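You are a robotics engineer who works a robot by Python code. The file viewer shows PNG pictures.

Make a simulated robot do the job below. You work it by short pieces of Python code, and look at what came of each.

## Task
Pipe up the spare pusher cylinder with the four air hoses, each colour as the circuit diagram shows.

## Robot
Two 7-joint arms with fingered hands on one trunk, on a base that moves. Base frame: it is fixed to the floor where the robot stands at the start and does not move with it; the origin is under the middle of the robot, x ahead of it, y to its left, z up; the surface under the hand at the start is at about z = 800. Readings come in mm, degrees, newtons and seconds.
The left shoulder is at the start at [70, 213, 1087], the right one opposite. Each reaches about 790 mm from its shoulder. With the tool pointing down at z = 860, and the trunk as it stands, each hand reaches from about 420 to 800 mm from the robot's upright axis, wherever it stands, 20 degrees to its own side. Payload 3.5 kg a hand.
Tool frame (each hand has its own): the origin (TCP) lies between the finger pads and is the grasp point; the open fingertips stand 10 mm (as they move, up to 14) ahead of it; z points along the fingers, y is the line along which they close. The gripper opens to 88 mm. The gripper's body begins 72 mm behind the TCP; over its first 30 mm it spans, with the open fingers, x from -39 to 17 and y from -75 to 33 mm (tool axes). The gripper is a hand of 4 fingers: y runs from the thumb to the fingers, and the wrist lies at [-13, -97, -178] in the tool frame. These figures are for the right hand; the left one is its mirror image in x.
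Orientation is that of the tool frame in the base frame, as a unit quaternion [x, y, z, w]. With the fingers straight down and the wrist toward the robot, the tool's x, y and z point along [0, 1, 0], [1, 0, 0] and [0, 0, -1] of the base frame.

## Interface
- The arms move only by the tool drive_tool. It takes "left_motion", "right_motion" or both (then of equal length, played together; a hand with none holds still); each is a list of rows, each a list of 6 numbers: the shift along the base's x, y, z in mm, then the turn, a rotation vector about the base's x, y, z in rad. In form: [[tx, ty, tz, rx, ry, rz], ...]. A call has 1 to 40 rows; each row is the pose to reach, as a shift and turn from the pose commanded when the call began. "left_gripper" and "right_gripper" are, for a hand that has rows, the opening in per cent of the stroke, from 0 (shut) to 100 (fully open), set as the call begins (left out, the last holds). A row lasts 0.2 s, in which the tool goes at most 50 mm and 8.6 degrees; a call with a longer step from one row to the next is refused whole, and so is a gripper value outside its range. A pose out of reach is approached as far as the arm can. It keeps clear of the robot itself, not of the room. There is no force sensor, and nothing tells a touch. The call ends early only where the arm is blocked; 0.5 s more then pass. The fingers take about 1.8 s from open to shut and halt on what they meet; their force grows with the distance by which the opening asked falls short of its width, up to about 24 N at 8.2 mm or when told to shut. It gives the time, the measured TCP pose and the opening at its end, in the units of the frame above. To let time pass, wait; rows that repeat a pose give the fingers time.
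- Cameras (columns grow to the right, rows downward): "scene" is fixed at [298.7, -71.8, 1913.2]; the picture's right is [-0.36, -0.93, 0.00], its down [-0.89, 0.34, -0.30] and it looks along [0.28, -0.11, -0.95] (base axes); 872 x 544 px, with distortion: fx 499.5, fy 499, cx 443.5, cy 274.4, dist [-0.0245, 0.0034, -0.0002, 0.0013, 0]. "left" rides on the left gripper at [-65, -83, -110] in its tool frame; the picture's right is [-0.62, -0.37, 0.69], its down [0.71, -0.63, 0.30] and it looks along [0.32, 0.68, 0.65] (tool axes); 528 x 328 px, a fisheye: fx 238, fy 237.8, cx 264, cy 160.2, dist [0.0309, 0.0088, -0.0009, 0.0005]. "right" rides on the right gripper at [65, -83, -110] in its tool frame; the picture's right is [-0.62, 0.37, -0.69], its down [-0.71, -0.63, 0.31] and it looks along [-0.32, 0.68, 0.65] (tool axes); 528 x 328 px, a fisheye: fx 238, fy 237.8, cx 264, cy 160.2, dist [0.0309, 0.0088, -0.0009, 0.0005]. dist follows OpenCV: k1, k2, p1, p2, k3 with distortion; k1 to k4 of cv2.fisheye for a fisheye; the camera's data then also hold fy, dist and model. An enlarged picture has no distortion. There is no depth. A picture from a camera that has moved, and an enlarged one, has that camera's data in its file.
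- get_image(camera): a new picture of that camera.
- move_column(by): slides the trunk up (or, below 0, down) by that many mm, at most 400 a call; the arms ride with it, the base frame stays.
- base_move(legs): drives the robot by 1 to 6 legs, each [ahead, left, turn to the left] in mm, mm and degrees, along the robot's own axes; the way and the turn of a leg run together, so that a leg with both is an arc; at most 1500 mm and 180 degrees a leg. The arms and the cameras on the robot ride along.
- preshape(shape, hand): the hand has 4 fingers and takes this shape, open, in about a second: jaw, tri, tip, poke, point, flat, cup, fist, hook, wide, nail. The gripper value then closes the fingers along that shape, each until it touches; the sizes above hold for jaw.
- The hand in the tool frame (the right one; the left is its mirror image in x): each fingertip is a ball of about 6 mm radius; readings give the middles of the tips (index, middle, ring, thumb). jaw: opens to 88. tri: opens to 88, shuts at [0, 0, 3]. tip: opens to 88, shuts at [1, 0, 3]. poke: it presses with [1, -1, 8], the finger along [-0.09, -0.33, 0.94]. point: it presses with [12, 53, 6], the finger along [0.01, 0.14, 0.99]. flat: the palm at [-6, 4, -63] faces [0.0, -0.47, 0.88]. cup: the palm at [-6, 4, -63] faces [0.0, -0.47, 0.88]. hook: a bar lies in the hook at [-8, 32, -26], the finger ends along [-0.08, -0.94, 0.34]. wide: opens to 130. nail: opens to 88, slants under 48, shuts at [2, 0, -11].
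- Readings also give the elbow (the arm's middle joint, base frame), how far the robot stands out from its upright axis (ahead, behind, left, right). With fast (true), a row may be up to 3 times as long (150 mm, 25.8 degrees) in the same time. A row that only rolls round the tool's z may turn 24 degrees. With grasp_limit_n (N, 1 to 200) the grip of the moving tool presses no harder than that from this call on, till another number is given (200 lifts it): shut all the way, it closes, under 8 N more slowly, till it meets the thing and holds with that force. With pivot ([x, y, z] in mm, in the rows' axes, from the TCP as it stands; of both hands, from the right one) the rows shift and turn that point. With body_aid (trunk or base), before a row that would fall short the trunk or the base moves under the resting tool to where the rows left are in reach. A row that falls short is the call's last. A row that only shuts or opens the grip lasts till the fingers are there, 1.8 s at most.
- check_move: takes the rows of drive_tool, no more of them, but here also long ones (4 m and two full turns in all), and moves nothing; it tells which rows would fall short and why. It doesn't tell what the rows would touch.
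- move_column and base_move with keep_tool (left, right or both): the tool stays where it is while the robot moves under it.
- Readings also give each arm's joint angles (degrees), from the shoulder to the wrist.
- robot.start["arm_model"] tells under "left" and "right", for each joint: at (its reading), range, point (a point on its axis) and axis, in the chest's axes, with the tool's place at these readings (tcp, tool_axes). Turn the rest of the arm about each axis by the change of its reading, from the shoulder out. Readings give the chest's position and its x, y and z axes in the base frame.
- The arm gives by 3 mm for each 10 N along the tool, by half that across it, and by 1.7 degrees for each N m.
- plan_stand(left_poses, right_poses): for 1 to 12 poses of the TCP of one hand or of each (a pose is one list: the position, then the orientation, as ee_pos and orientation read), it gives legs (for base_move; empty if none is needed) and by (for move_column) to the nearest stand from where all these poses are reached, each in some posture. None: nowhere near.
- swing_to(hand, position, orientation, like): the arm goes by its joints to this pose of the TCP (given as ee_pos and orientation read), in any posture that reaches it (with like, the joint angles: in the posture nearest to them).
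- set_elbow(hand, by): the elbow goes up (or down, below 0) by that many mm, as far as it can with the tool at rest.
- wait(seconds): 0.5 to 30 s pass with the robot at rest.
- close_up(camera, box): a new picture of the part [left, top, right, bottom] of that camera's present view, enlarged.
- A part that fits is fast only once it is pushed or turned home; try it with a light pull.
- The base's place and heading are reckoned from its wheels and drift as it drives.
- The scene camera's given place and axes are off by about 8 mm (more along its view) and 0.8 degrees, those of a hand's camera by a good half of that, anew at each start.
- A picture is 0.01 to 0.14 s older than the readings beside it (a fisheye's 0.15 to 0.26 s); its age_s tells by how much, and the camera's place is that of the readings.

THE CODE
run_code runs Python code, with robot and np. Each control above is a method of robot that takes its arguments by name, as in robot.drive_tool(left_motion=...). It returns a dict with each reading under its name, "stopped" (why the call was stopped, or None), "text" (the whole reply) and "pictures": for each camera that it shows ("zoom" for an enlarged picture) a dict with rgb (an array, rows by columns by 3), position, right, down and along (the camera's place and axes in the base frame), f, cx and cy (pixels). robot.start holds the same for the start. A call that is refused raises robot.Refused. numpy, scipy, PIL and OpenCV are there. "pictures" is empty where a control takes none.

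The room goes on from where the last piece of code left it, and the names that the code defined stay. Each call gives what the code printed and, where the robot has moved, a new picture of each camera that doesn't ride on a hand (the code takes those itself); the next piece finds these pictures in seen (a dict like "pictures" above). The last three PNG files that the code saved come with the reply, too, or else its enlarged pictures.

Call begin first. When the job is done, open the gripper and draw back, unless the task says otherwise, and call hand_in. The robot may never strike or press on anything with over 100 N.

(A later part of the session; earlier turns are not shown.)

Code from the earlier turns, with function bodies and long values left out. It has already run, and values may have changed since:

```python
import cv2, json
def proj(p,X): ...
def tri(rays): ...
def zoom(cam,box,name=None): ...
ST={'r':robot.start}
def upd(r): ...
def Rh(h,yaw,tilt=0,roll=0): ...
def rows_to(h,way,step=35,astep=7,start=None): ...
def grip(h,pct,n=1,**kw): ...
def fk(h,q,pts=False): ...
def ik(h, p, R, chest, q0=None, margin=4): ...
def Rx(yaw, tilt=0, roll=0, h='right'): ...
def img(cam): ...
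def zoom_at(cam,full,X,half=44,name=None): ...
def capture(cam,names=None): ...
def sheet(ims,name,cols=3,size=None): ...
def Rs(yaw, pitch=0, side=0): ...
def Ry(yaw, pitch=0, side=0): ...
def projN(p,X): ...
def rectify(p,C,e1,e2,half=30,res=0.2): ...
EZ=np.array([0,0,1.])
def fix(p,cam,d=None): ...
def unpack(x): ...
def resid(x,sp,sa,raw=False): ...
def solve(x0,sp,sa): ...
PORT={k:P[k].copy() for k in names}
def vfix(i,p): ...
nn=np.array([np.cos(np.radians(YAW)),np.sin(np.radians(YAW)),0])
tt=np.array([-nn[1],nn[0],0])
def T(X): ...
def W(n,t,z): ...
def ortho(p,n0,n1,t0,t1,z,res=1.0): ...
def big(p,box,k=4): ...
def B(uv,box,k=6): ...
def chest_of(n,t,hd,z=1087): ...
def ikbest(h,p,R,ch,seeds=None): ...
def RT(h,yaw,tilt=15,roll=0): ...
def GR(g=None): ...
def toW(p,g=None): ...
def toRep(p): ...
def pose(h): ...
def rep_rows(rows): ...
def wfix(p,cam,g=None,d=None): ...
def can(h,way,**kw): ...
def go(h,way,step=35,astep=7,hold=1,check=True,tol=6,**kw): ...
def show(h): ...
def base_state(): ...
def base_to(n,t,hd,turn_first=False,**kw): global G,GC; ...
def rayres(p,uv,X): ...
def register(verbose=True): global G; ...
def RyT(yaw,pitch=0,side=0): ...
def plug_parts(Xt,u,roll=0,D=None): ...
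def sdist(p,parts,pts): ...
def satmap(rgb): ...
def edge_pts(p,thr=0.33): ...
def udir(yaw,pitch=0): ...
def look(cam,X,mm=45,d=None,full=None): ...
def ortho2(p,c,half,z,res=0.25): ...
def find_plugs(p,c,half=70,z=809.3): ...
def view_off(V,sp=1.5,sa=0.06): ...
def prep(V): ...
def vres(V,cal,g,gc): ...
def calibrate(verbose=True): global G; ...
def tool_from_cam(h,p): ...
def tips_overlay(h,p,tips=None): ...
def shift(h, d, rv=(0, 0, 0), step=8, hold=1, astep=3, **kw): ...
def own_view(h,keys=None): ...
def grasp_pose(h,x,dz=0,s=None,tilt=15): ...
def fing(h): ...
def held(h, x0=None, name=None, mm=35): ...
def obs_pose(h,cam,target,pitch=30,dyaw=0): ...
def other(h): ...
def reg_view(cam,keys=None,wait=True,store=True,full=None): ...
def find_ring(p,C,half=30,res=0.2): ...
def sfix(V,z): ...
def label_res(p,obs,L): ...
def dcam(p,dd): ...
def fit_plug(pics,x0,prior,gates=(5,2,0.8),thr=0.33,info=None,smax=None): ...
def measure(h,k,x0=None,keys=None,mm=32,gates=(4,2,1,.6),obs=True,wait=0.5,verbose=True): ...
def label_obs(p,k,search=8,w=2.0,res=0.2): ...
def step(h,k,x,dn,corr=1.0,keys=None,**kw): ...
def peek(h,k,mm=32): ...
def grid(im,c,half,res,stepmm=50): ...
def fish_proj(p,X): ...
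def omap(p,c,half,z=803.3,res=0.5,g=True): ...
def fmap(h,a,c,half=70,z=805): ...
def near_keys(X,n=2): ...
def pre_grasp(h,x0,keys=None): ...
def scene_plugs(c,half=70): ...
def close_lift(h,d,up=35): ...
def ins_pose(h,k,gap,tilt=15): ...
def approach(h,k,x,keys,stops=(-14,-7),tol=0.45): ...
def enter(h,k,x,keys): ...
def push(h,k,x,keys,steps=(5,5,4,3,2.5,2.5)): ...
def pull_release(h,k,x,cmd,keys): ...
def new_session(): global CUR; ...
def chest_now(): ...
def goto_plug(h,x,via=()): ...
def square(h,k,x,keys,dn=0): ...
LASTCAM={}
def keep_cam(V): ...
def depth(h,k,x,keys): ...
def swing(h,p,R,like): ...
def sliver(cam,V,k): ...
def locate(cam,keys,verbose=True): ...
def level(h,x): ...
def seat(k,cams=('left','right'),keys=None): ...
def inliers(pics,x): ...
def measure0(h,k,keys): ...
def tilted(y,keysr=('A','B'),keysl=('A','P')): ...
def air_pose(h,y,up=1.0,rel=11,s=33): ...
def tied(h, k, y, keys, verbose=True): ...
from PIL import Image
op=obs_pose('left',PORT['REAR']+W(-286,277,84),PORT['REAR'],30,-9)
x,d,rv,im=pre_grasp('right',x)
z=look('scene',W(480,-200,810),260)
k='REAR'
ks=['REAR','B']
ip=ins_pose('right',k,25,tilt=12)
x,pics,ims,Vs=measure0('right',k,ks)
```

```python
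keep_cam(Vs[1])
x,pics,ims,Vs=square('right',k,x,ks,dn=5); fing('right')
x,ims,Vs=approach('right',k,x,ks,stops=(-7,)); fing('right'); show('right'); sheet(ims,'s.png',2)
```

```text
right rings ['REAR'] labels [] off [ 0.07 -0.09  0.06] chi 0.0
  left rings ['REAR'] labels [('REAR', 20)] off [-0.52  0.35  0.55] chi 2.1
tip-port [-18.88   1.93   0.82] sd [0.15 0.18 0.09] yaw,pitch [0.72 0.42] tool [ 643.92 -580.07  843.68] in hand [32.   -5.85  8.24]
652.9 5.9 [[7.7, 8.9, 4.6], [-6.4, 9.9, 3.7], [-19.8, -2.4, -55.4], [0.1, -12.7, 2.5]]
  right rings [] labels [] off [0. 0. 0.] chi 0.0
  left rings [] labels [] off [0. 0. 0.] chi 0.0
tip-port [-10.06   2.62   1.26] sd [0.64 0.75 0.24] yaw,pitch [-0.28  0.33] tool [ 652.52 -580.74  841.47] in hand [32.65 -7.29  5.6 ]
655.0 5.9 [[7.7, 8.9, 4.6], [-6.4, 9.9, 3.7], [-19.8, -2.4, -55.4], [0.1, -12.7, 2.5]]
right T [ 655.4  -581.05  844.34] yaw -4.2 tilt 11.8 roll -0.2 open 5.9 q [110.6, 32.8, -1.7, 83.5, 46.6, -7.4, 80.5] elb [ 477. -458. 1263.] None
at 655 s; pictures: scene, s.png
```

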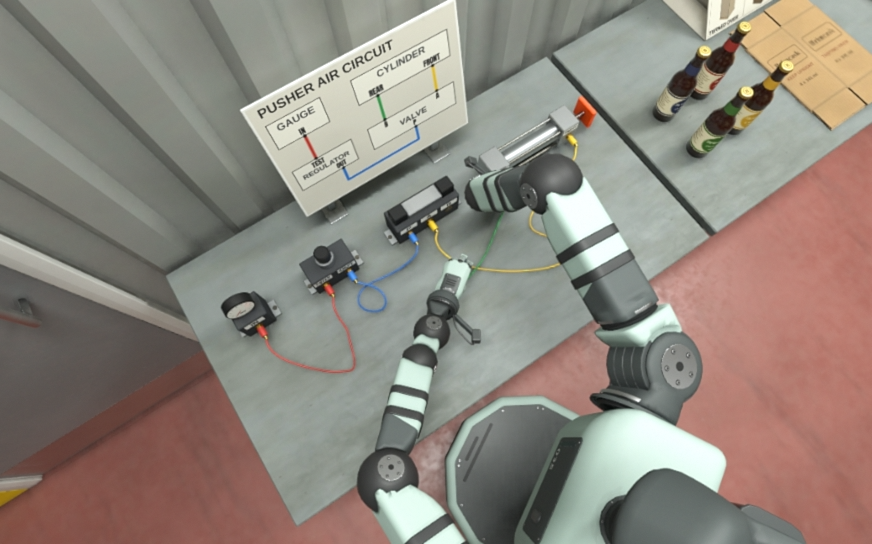

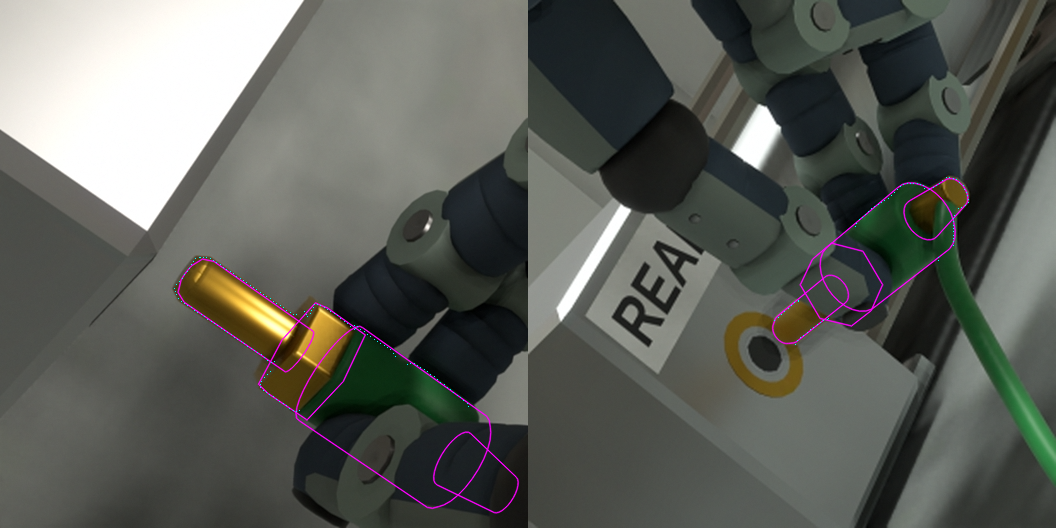

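```python
def obs_pic(o,k,mm=32,back=15):
    V=locate(o,[k],False); p=look(o,PORT[k]-back*nn,mm,V['d'],V['full'])
    for a in ('position','right','down','along'): p[a]=LASTCAM[o][a]
    return p,V
po,V=obs_pic('left',k)
print(V['obs'],[(l[0],len(l[2])) for l in V['lab']])
ph=look('right',pose('right')[0]+25*nn,32)
for n0 in (-5,-6,-7):
    y_,sd,im=fit_plug([po],np.r_[T(PORT[k])+[n0,0,0],0,0,x[5]],np.array([.05,3,3,3,3,60]),gates=(3,2,1,.6)); print(y_[:3]-T(PORT[k]),y_[3:],inliers([po],y_))
# ring overlay as a check on the stored camera
im0=im[0].copy(); a=np.linspace(0,2*np.pi,60)[:,None]
for r_ in (4,9): cv2.polylines(im0,[np.round(projN(po,PORT[k]+r_*(np.cos(a)*tt+np.sin(a)*EZ))*16).astype(np.int32)],True,(0,255,255),1,cv2.LINE_AA,4)
sheet([im0,cv2.resize(img('right')['rgb'],None,fx=1.6,fy=1.6)],'s.png',2)
```

```text
[] []
[-5.   -1.53  0.53] [ 2.71  1.06 16.89] [153]
[-6.   -0.53  0.84] [ 2.35  0.98 75.43] [153]
[-7.    0.47  1.13] [  1.97   0.88 -44.5 ] [151]
at 655 s; pictures: s.png
```

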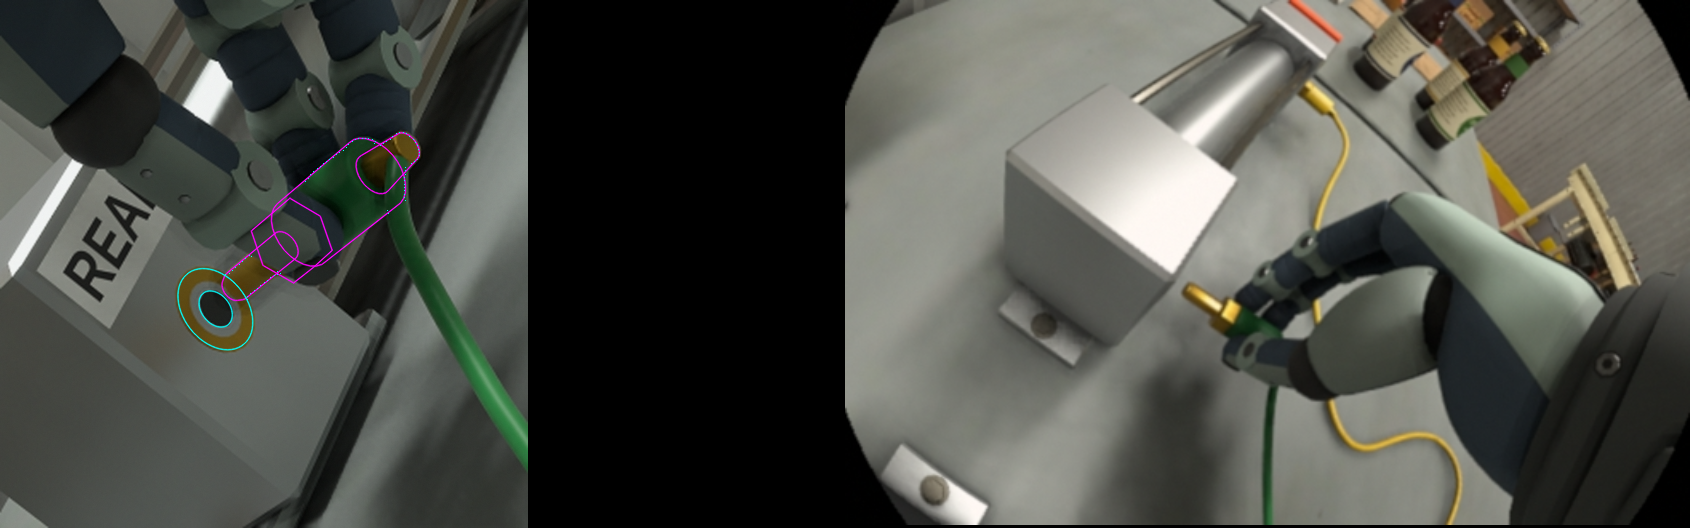

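```python
shift('right',[3,0.2,-0.8],step=1.5); upd(robot.wait(seconds=0.5))
po,V=obs_pic('left',k)
y_,sd,im=fit_plug([po],np.r_[T(PORT[k])+[-3.2,0,0],1,0,x[5]],np.array([.05,3,3,3,3,60]),gates=(3,2,1,.6)); print(y_[:3]-T(PORT[k]),y_[3:],inliers([po],y_))
e=y_[:3]-T(PORT[k]); out=[im[0],look('right',PORT[k]-15*nn,32)['rgb']]
if np.hypot(e[1],e[2])<1.3:
    shift('right',[8.7,-0.4*e[1],-0.7*e[2]],step=2); upd(robot.wait(seconds=0.5))
    y0=y_.copy(); y0[0]+=8; y,ims,P,R=tied('right',k,y0,ks); out+=ims; fing('right')
sheet(out,'s.png',2)
```

```text
[-3.2   0.98 -0.35] [ 3.84  2.49 -1.14] [149]
tip-port [4.22 0.27 0.14] sd [0.3  0.27 0.11 0.3  0.17] yaw,pitch [3.58 1.53] good False inl [159, 146] tool [-27.78  -1.62   5.02] in hand [30.09 -4.23 11.31] open 6.1
658.4 6.1 [[7.8, 9.1, 3.8], [-6.9, 11.7, 2.8], [-19.8, -2.4, -55.4], [0.1, -12.7, 2.5]]
at 658 s; pictures: scene, s.png
```

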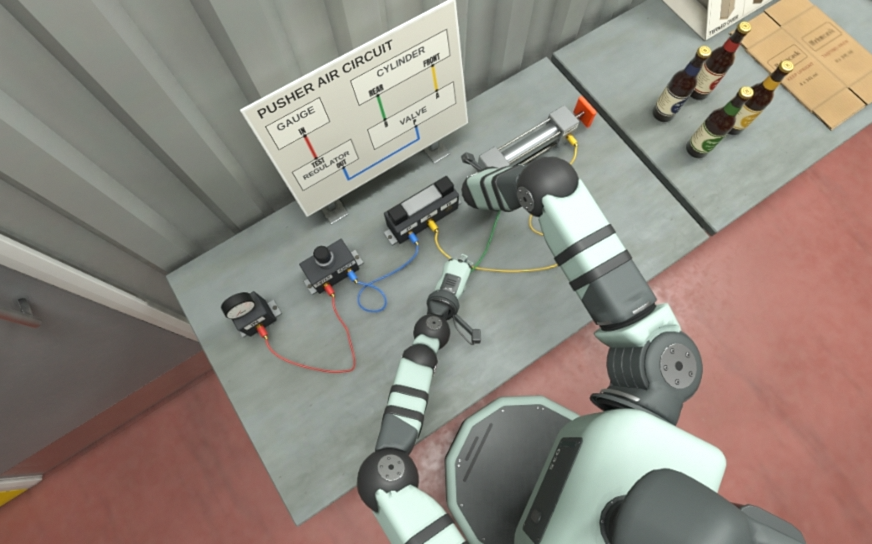

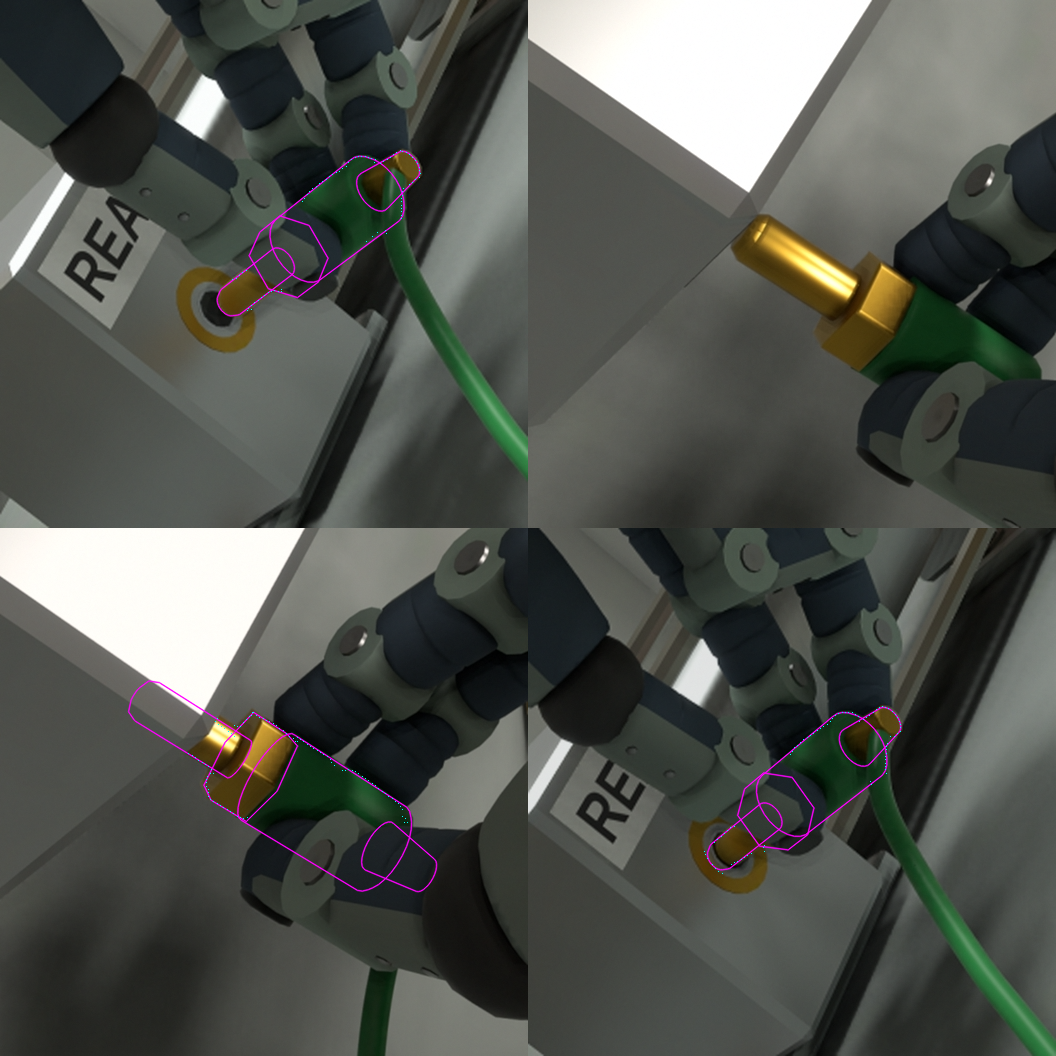

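```python
shift('right',[1,1.8,0.6],np.radians([0,0,-2.0]),step=1.5); cmd=5.5+1
shift('right',[4,0,0],step=1.7); cmd+=4; upd(robot.wait(seconds=0.5))
y0=y.copy(); y0[0]+=3.5; y0[3:5]=0; y,ims,P,R=tied('right',k,y0,ks); fing('right'); sheet(ims,'s.png',2)
```

```text
tip-port [9.26 0.37 0.39] sd [0.35 0.27 0.13 0.38 0.21] yaw,pitch [0.43 0.29] good False inl [113, 122] tool [-22.16  -0.98   3.38] in hand [29.87 -4.8   9.08] open 7.1
660.8 7.1 [[7.8, 9.1, 3.8], [-7.7, 11.1, 3.4], [-19.8, -2.4, -55.4], [0.0, -10.9, 2.8]]
at 661 s; pictures: scene, s.png
```

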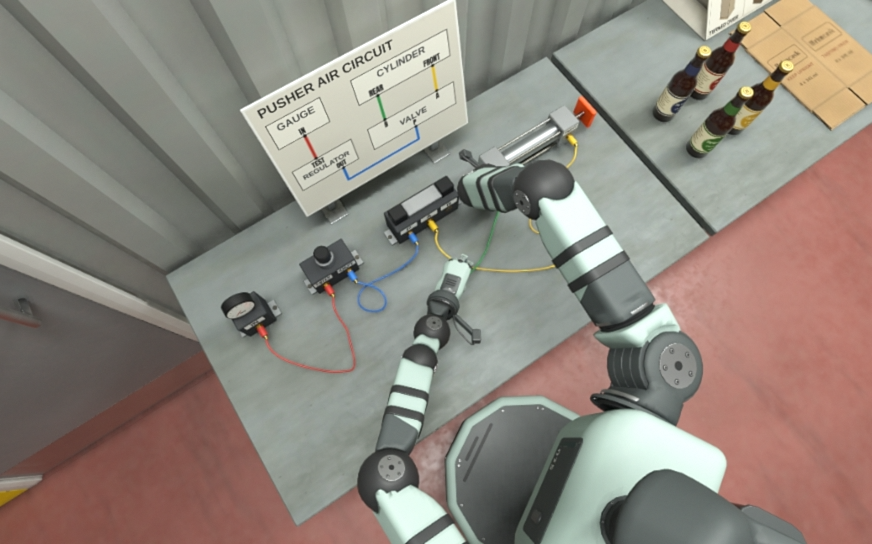

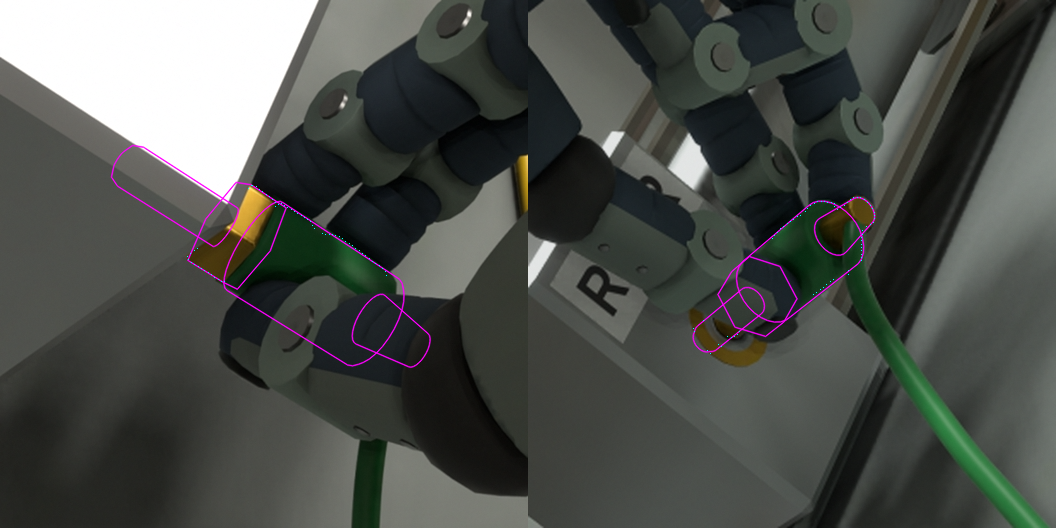

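```python
shift('right',[-1,0,0],step=2); grip('right',28,n=2); upd(robot.wait(seconds=0.5))
y,ims,P,R=tied('right',k,y,ks)
p,Rg=air_pose('right',np.r_[y[0],T(PORT[k])[1:],0,0],up=1.2,rel=13,s=33.5)
P=0.5*(P+pose('right')[0]); d=T(p-P); rv=(Rg*pose('right')[1].inv()).as_rotvec(); print(d,np.degrees(T(rv)))
shift('right',d,rv,step=2,astep=3); upd(robot.wait(seconds=0.5))
y,ims2,P,R=tied('right',k,y,ks); print(T(pose('right')[0])-T(PORT[k])); sheet(ims+ims2,'s.png',2)
```

```text
tip-port [10.93  0.02  0.74] sd [0.34 0.28 0.23 0.41 0.35] yaw,pitch [2.92 1.99] good False inl [151, 101] tool [-23.39  -0.28   7.63] in hand [32.03 -4.09 13.51] open 25.0
[ 1.97  1.18 -4.56] [-0.26 -1.48  6.47]
tip-port [13.2   0.24  0.17] sd [0.34 0.28 0.23 0.45 0.35] yaw,pitch [7.04 2.49] good False inl [128, 89] tool [-21.01   0.9    2.67] in hand [32.78  0.67 10.11] open 25.0
[-23.66   0.8   -0.11]
at 665 s; pictures: scene, s.png
```

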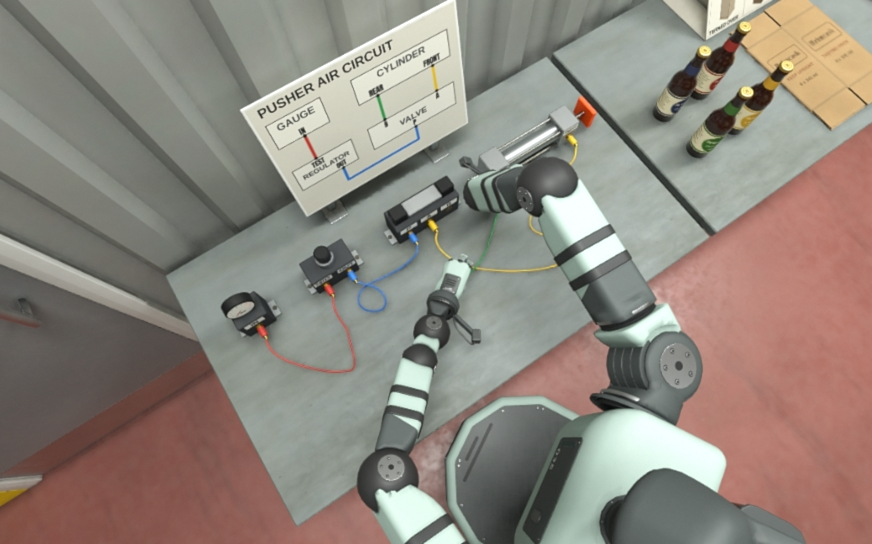

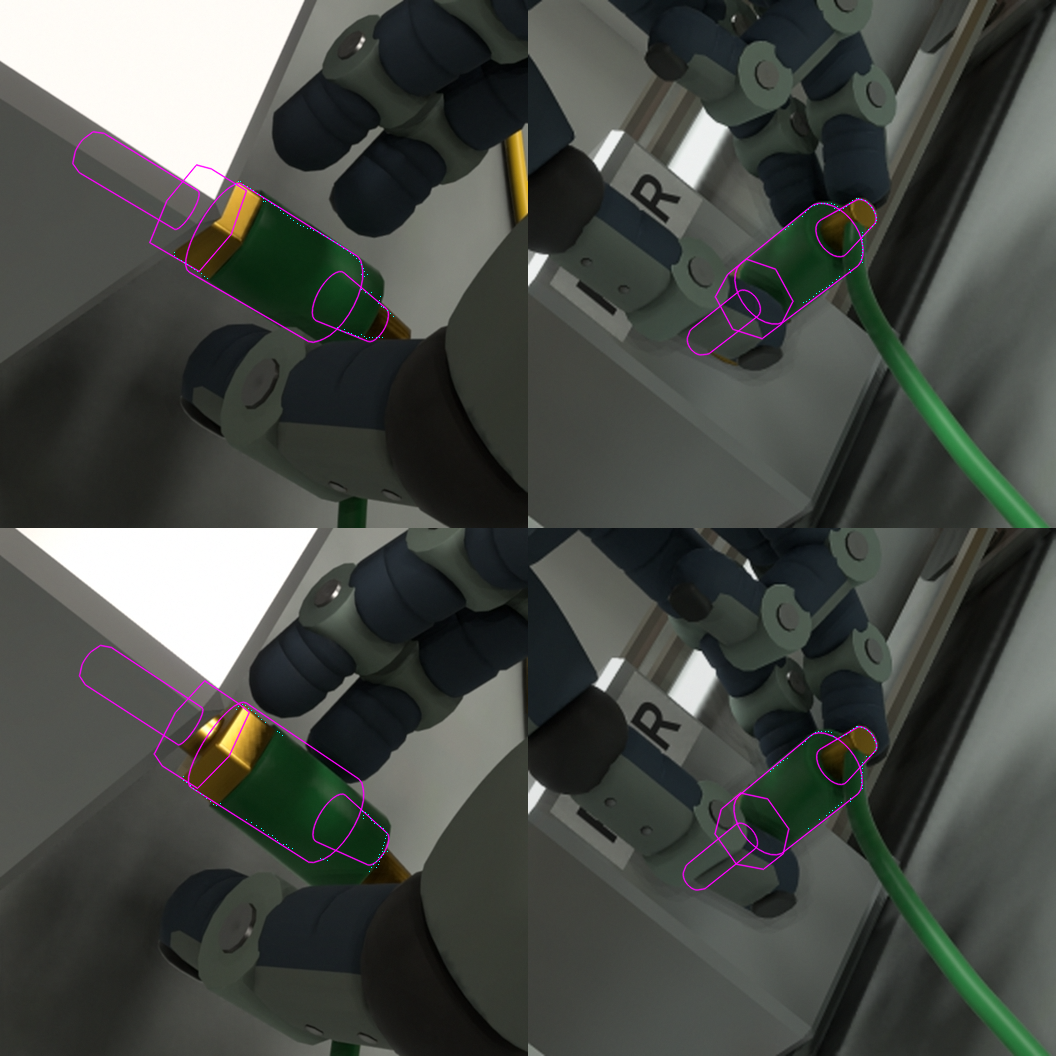

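```python
def rel(h,k,dep,roll=0):
    # where the hand stands relative to a plug that sits square in port k at this depth (own camera only)
    ph=look(h,PORT[k]+(dep-28)*nn,35); best=None
    for dn in (-6,-4,-2,0,2):
        for dz in (-2,1):
            y0=np.r_[T(PORT[k])+[dep+dn,0,dz],0,0,roll]
            y_,sd,im=fit_plug([ph],y0,np.array([4,3,3,1.5,1.5,60]),gates=(3,2,1,.6)); n=inliers([ph],y_)[0]
            if best is None or n>best[0]: best=(n,y_,im[0],sd)
    n,y_,im,sd=best; P,R=tool_from_cam(h,ph)
    print('inl',n,'tool-tip',T(P)-y_[:3],'sd',sd[:3],'yaw,pitch',y_[3:5],'apparent tip-port',y_[:3]-T(PORT[k]))
    ph['rgb']=im
    return T(P)-y_[:3],tips_overlay(h,ph)
x,p,i0=depth('right',k,np.r_[T(PORT[k])+[9,0,0],0,0,0],ks)
r_,i1=rel('right',k,x[0]-T(PORT[k])[0]); sheet([i0,i1],'s.png',2)
```

```text
depth 9.15 +- 0.21 False yaw,pitch [0.23 0.36] tool [-23.66   0.8   -0.11] 25.0 [[7.8, 19.8, 3.2], [-6.7, 19.0, 3.2], [-20.8, -5.9, -46.3], [1.1, -18.4, 3.2]]
inl 193 tool-tip [-26.82   8.33  12.23] sd [0.23 0.63 0.9 ] yaw,pitch [3.43 0.59] apparent tip-port [  2.59  -6.91 -12.41]
at 665 s; pictures: s.png
```

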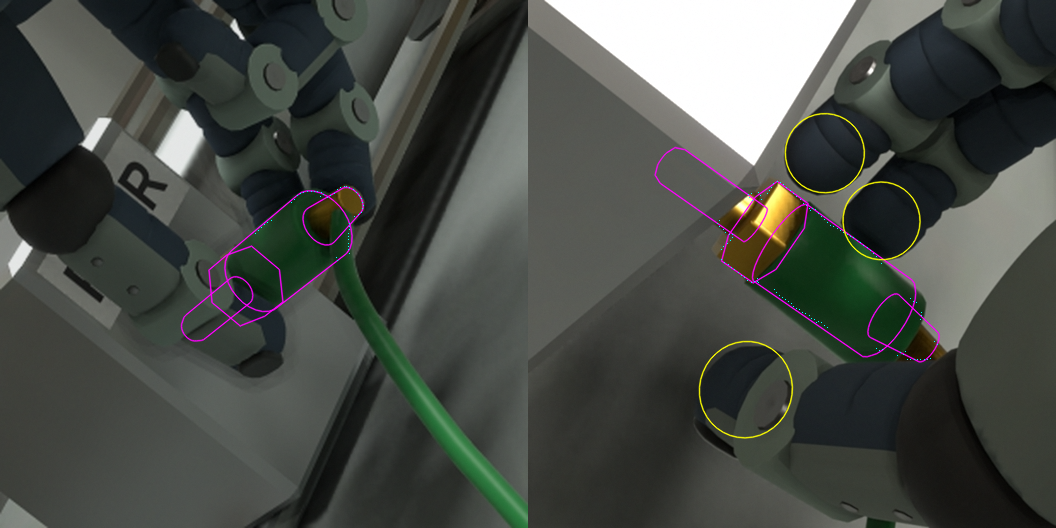

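```python
shift('right',[-2,0,18],step=6,hold=0); shift('right',[-30,0,2],step=10); upd(robot.wait(seconds=0.5))
Vr=locate('right',[k]); Vl=locate('left',[k])
pr=look('right',PORT[k]-20*nn,35,Vr['d'],Vr['full']); pl=look('left',PORT[k]-20*nn,35,Vl['d'],Vl['full'])
res=[]
for dp in (6,9,12):
  for yw in (-3,3):
        y0=np.r_[T(PORT[k])+[dp,0,0],yw,1,0]
        y_,sd,ims=fit_plug([pr,pl],y0,np.array([4,1,1,4,4,60]),gates=(3,2,1,.6)); n_=inliers([pr,pl],y_)
        res.append((sum(n_),y_,ims,n_))
res.sort(key=lambda r:-r[0])
for r_ in res[:4]: print(r_[3],r_[1][:3]-T(PORT[k]),r_[1][3:])
y=res[0][1]; sheet(res[0][2],'s.png',2); show('right'); P,R=tool_from_cam('right',pr); print(T(P)-T(PORT[k]),T(pose('right')[0])-T(PORT[k]))
```

```text
right rings ['REAR'] labels [('REAR', 17)] off [ 0.1  -0.99  0.89] chi 3.5
  left rings [] labels [('REAR', 21)] off [-0.56  0.26  0.61] chi 2.3
[305, 119] [7.98 0.11 0.05] [-0.99 -0.    4.1 ]
[305, 119] [7.98 0.12 0.05] [-0.99 -0.    3.82]
[305, 119] [7.99 0.11 0.05] [-0.99 -0.    3.76]
[305, 118] [7.99 0.13 0.06] [-0.96  0.02  3.57]
right T [ 640.11 -579.55  860.84] yaw 0.0 tilt 12.8 roll 0.1 open 25.0 q [116.5, 33.4, -3.7, 92.9, 46.5, -0.4, 80.6] elb [ 470. -466. 1286.] None
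[-55.78   0.32  18.76] [-56.03  -0.99  19.49]
at 668 s; pictures: scene, s.png
```

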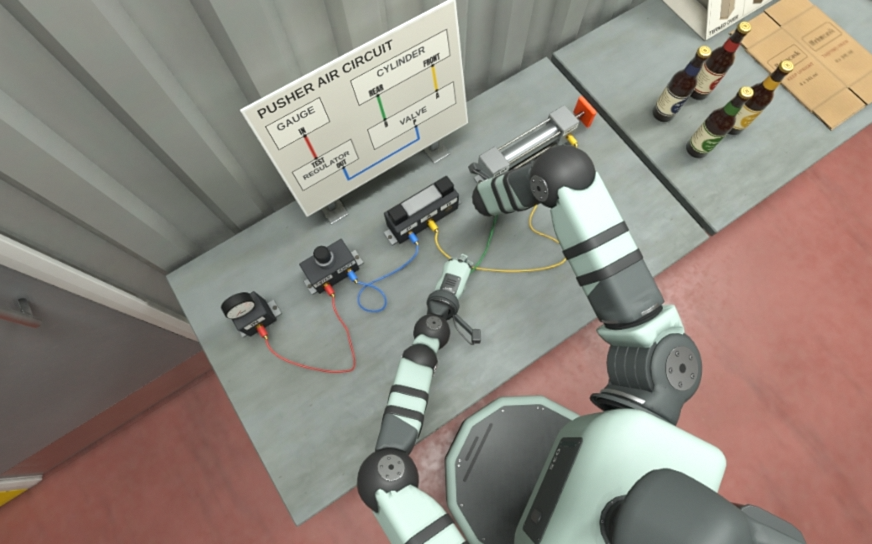

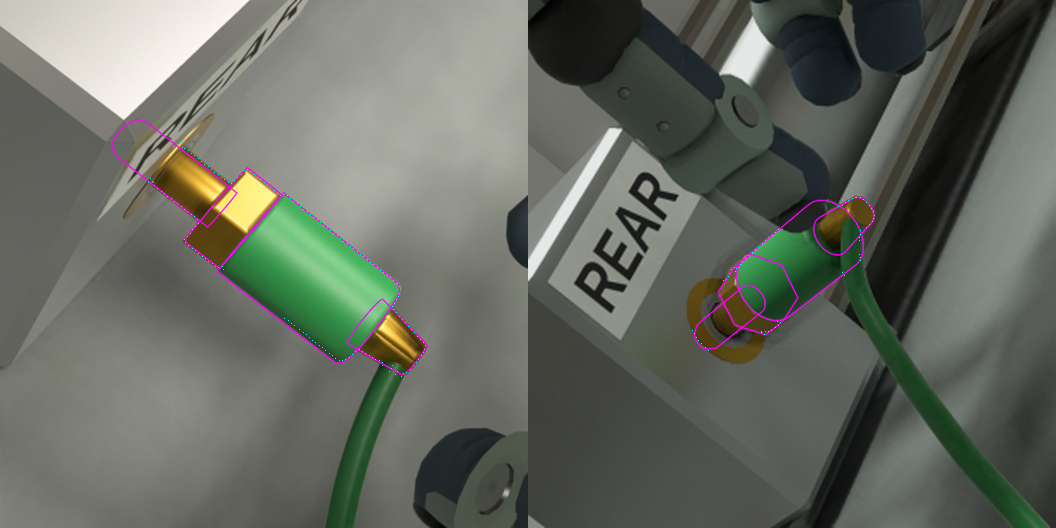

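```python
keep_cam(Vl)
shift('right',[29.6,0.2,0],step=10); shift('right',[0,0,-17.6],step=5); upd(robot.wait(seconds=0.5)); print(T(pose('right')[0])-T(PORT[k]))
i0=tips_overlay('right',look('right',PORT[k]-20*nn,35))
grip('right',0,n=2,grasp_limit_n=7); upd(robot.wait(seconds=0.5)); fing('right')
x,p,i1=depth('right',k,y,ks)
sheet([i0,tips_overlay('right',look('right',PORT[k]-20*nn,35)),i1],'s.png',3)
```

```text
[-24.99  -0.     1.99]
673.1 10.7 [[7.2, 12.0, 3.0], [-6.4, 11.1, 2.9], [-21.6, -5.0, -54.4], [-0.1, -11.4, 2.9]]
depth 9.61 +- 0.21 False yaw,pitch [0.09 1.59] tool [-24.91  -0.12   1.89] 10.7 [[7.2, 12.0, 3.0], [-6.4, 11.1, 2.9], [-21.6, -5.0, -54.4], [-0.1, -11.4, 2.9]]
at 673 s; pictures: scene, s.png
```

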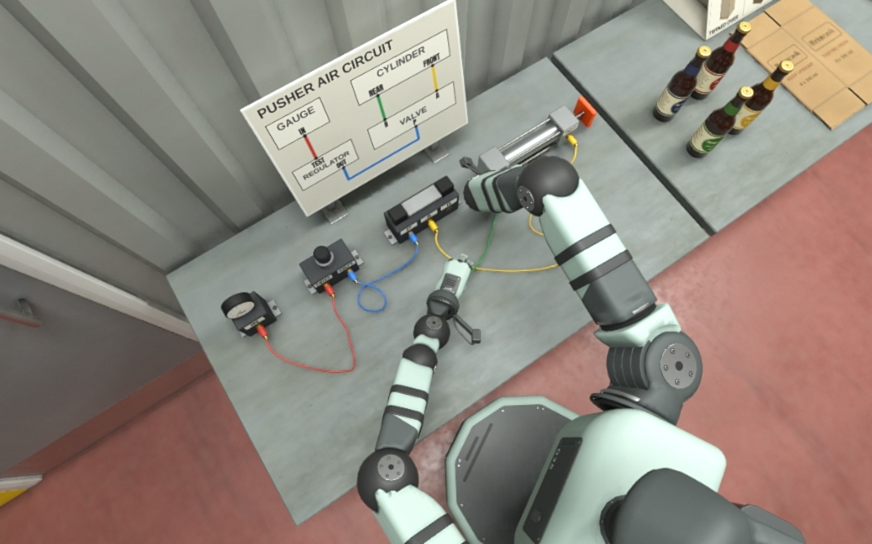

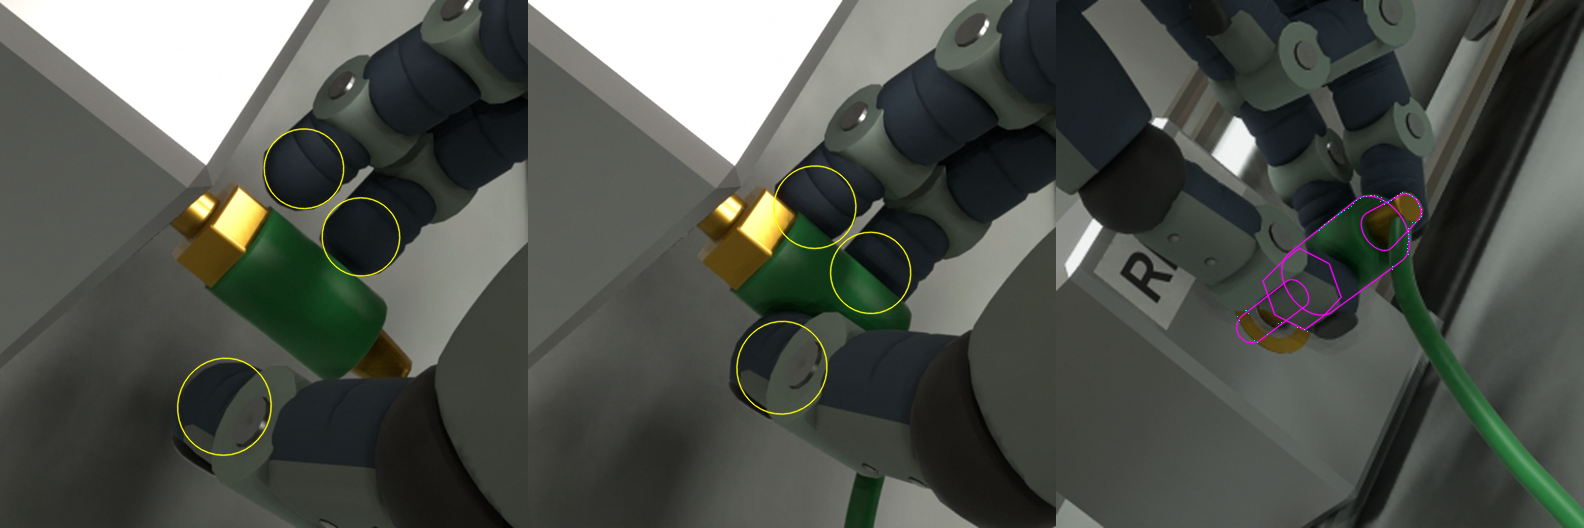

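```python
grip('right',0,n=1,grasp_limit_n=13); fing('right')
out=[]; prev=0; cmd=8
for dd in ([5,-0.7,0.8],[4,0,0],[3,0,0],[2.5,0,0],[2.5,0,0]):
    if ST['r']['right_opening']<5: print('ABORT'); break
    shift('right',dd,step=1.7); cmd+=dd[0]; x=x.copy(); x[0]=min(x[0]+dd[0]*0.6,T(PORT[k])[0]+15.7)
    upd(robot.wait(seconds=0.5)); x,p,im=depth('right',k,x,ks); out.append(im); dp=x[0]-T(PORT[k])[0]
    if dp>15 and prev>15: break
    prev=dp
print(cmd); out.append(look('right',PORT[k]-15*nn,35)['rgb']); sheet(out,'s.png',3)
```

```text
673.7 9.4 [[7.4, 10.7, 2.9], [-6.4, 11.1, 2.9], [-20.9, -4.1, -54.4], [-0.1, -11.4, 2.9]]
depth 10.29 +- 0.21 False yaw,pitch [ 0.19 -0.81] tool [-22.29  -0.77   2.99] 8.5 [[7.4, 10.7, 2.9], [-6.4, 11.1, 2.9], [-21.0, -2.8, -56.0], [-0.3, -11.3, 2.6]]
depth 11.18 +- 0.22 False yaw,pitch [ 0.17 -0.97] tool [-20.98  -1.3    3.19] 8.4 [[6.7, 11.5, 3.3], [-6.4, 11.1, 2.9], [-21.0, -2.8, -56.0], [-3.1, -11.4, 1.6]]
depth 12.03 +- 0.22 False yaw,pitch [ 0.17 -0.62] tool [-21.03  -2.73   3.29] 9.0 [[6.7, 11.5, 3.3], [-6.4, 11.1, 2.9], [-21.0, -2.8, -56.0], [-1.0, -11.3, 1.8]]
depth 12.8 +- 0.22 False yaw,pitch [0.16 0.01] tool [-18.84  -2.65   2.19] 9.1 [[6.6, 10.0, 2.8], [-6.6, 9.9, 2.7], [-21.0, -2.8, -56.0], [-1.1, -12.1, 2.6]]
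depth 16.93 +- 0.23 False yaw,pitch [0.18 0.69] tool [-15.76  -2.69   1.89] 9.1 [[6.6, 10.0, 2.8], [-6.6, 9.9, 2.7], [-21.0, -2.8, -56.0], [-1.1, -12.1, 2.6]]
25.0
at 681 s; pictures: scene, s.png
```

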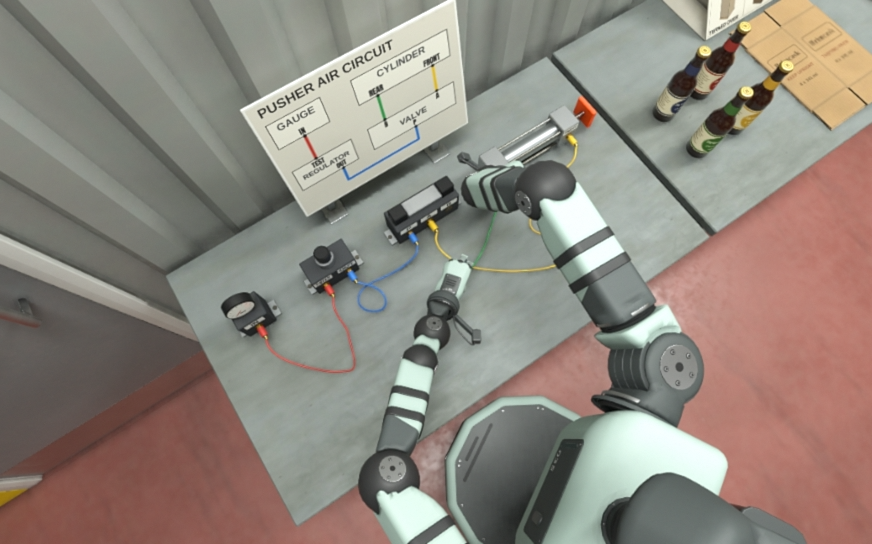

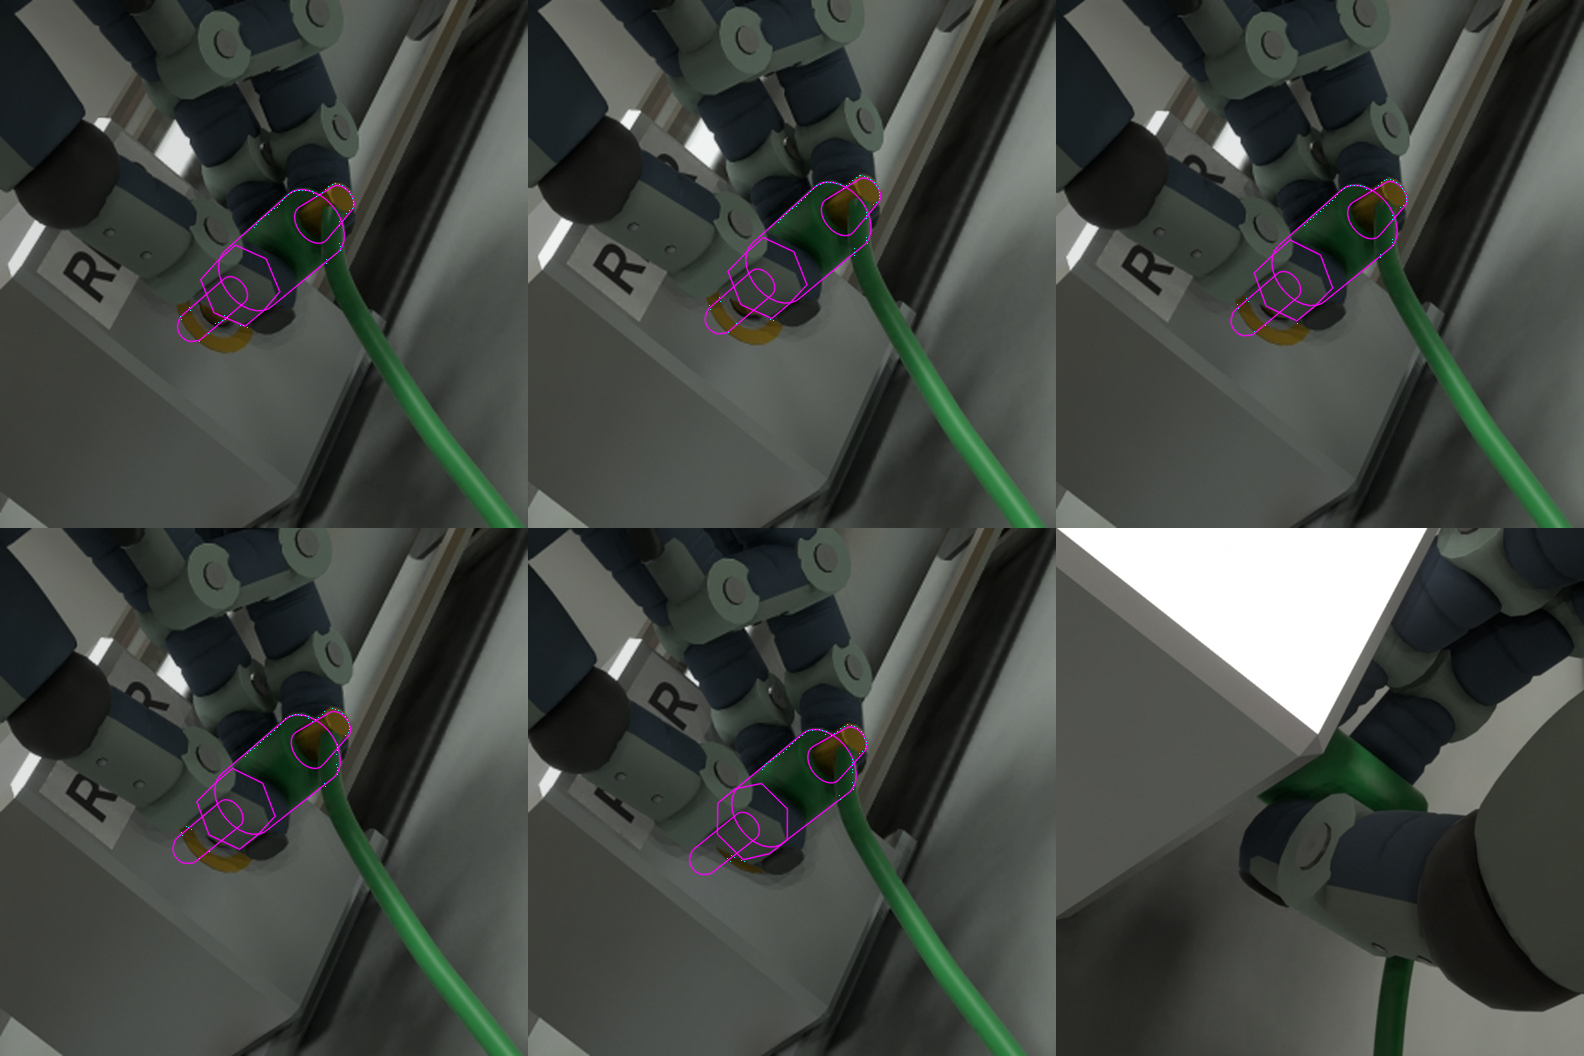

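```python
shift('right',[1.5,0,0],step=1.5); cmd+=1.5; upd(robot.wait(seconds=0.5)); x,p,im=depth('right',k,x,ks)
x,ims=pull_release('right',k,x,cmd,ks)
ims2=seat(k,keys=[k])
sheet(ims+ims2,'s.png',3)
```

```text
depth 17.79 +- 0.22 False yaw,pitch [0.2  1.08] tool [-13.03  -0.38   1.09] 9.2 [[8.1, 11.5, 3.1], [-7.6, 10.2, 2.0], [-21.0, -2.8, -56.0], [-1.1, -12.1, 2.6]]
depth 16.77 +- 0.23 False yaw,pitch [ 0.23 -0.23] tool [-17.66   0.05   2.09] 9.6 [[7.0, 10.9, 2.5], [-7.4, 11.0, 2.9], [-21.0, -2.8, -56.0], [2.0, -10.7, 2.5]]
687.4 24.3 [[6.5, 19.0, 4.0], [-8.3, 18.7, 2.7], [-20.7, -5.5, -46.9], [-0.1, -20.5, 2.6]]
depth 16.7 +- 0.23 True yaw,pitch [ 0.14 -0.53] tool [-72.81  -0.55  77.49] 24.1 [[6.5, 19.0, 4.0], [-8.3, 18.7, 2.7], [-20.7, -5.5, -46.9], [-0.1, -20.5, 2.6]]
  left rings [] labels [('REAR', 22)] off [-0.98  0.55  1.26] chi 3.8
  right rings [] labels [('REAR', 21)] off [ 0.88 -0.25  0.74] chi 1.1
REAR tip-port [16.07  0.62  0.14] sd [0.06 0.14 0.16] yaw,pitch [ 0.07 -0.53]
at 691 s; pictures: scene, s.png
```

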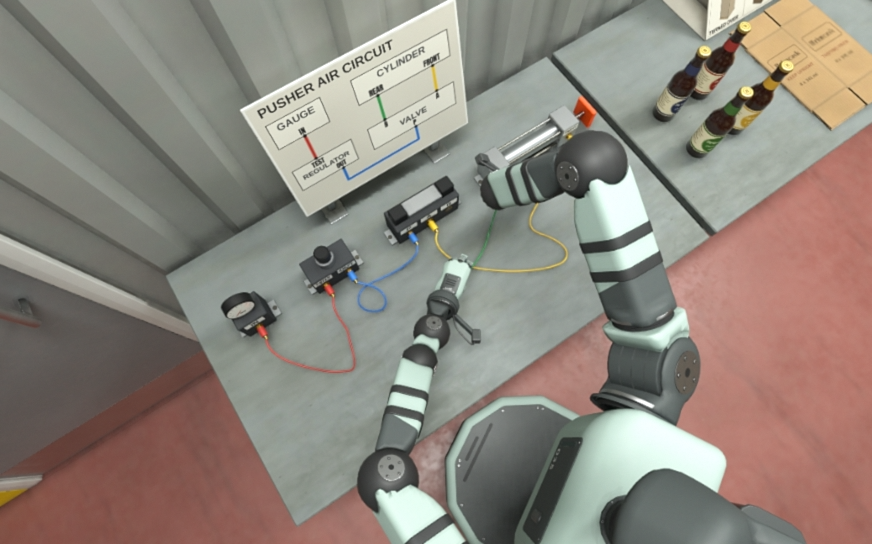

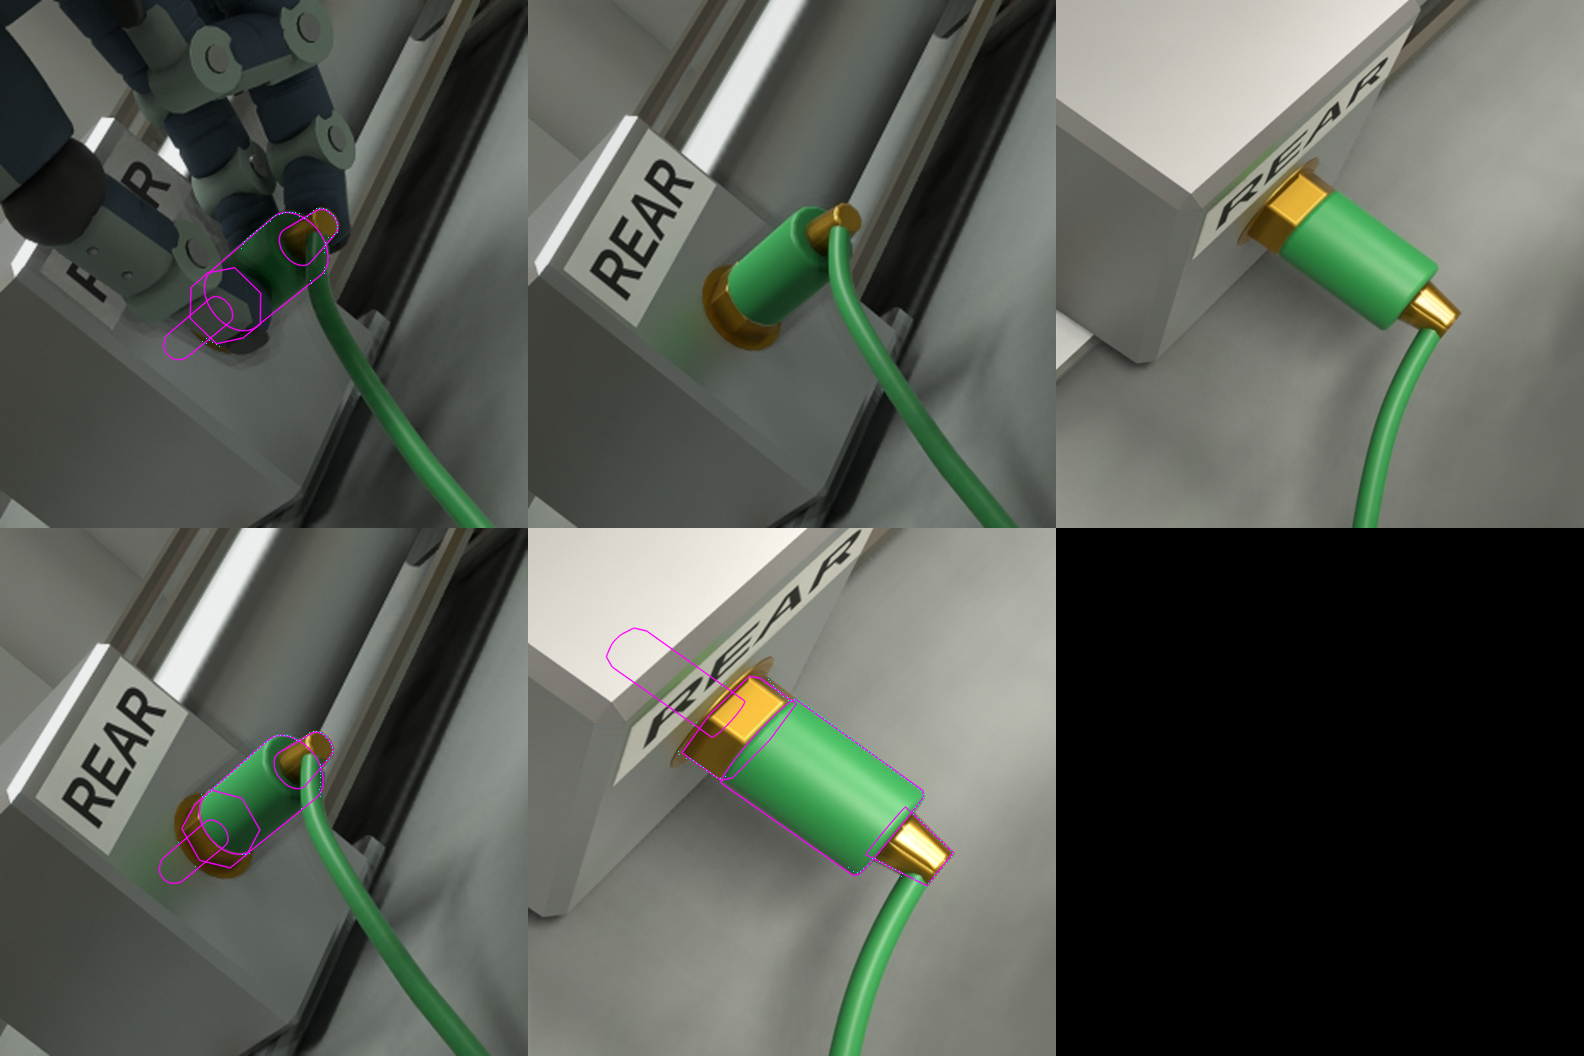

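```python
pl_,Rl_=pose('left')
go('left',[(pl_+W(-30,60,80),Rl_),(W(380,200,1030),RyT(-10,10))],step=35); show('left')
upd(robot.wait(seconds=0.5))
p=wfix(img('scene'),'scene',None,None)
Image.fromarray(omap(p,W(530,-380,803),260,res=0.5)).save('m.png')
G2=scene_plugs(W(480,-230,808),90)
```

```text
left T [ 377.34  202.73 1030.84] yaw -100.3 tilt 0.5 roll 10.2 open 4.7 q [128.8, 63.3, 44.6, 105.3, 27.9, -10.2, -81.0] elb [ -18.  229. 1282.] None
scene plug [ 479.06 -223.93  808.38  126.27   -0.     33.78]
at 696 s; pictures: scene, m.png
```

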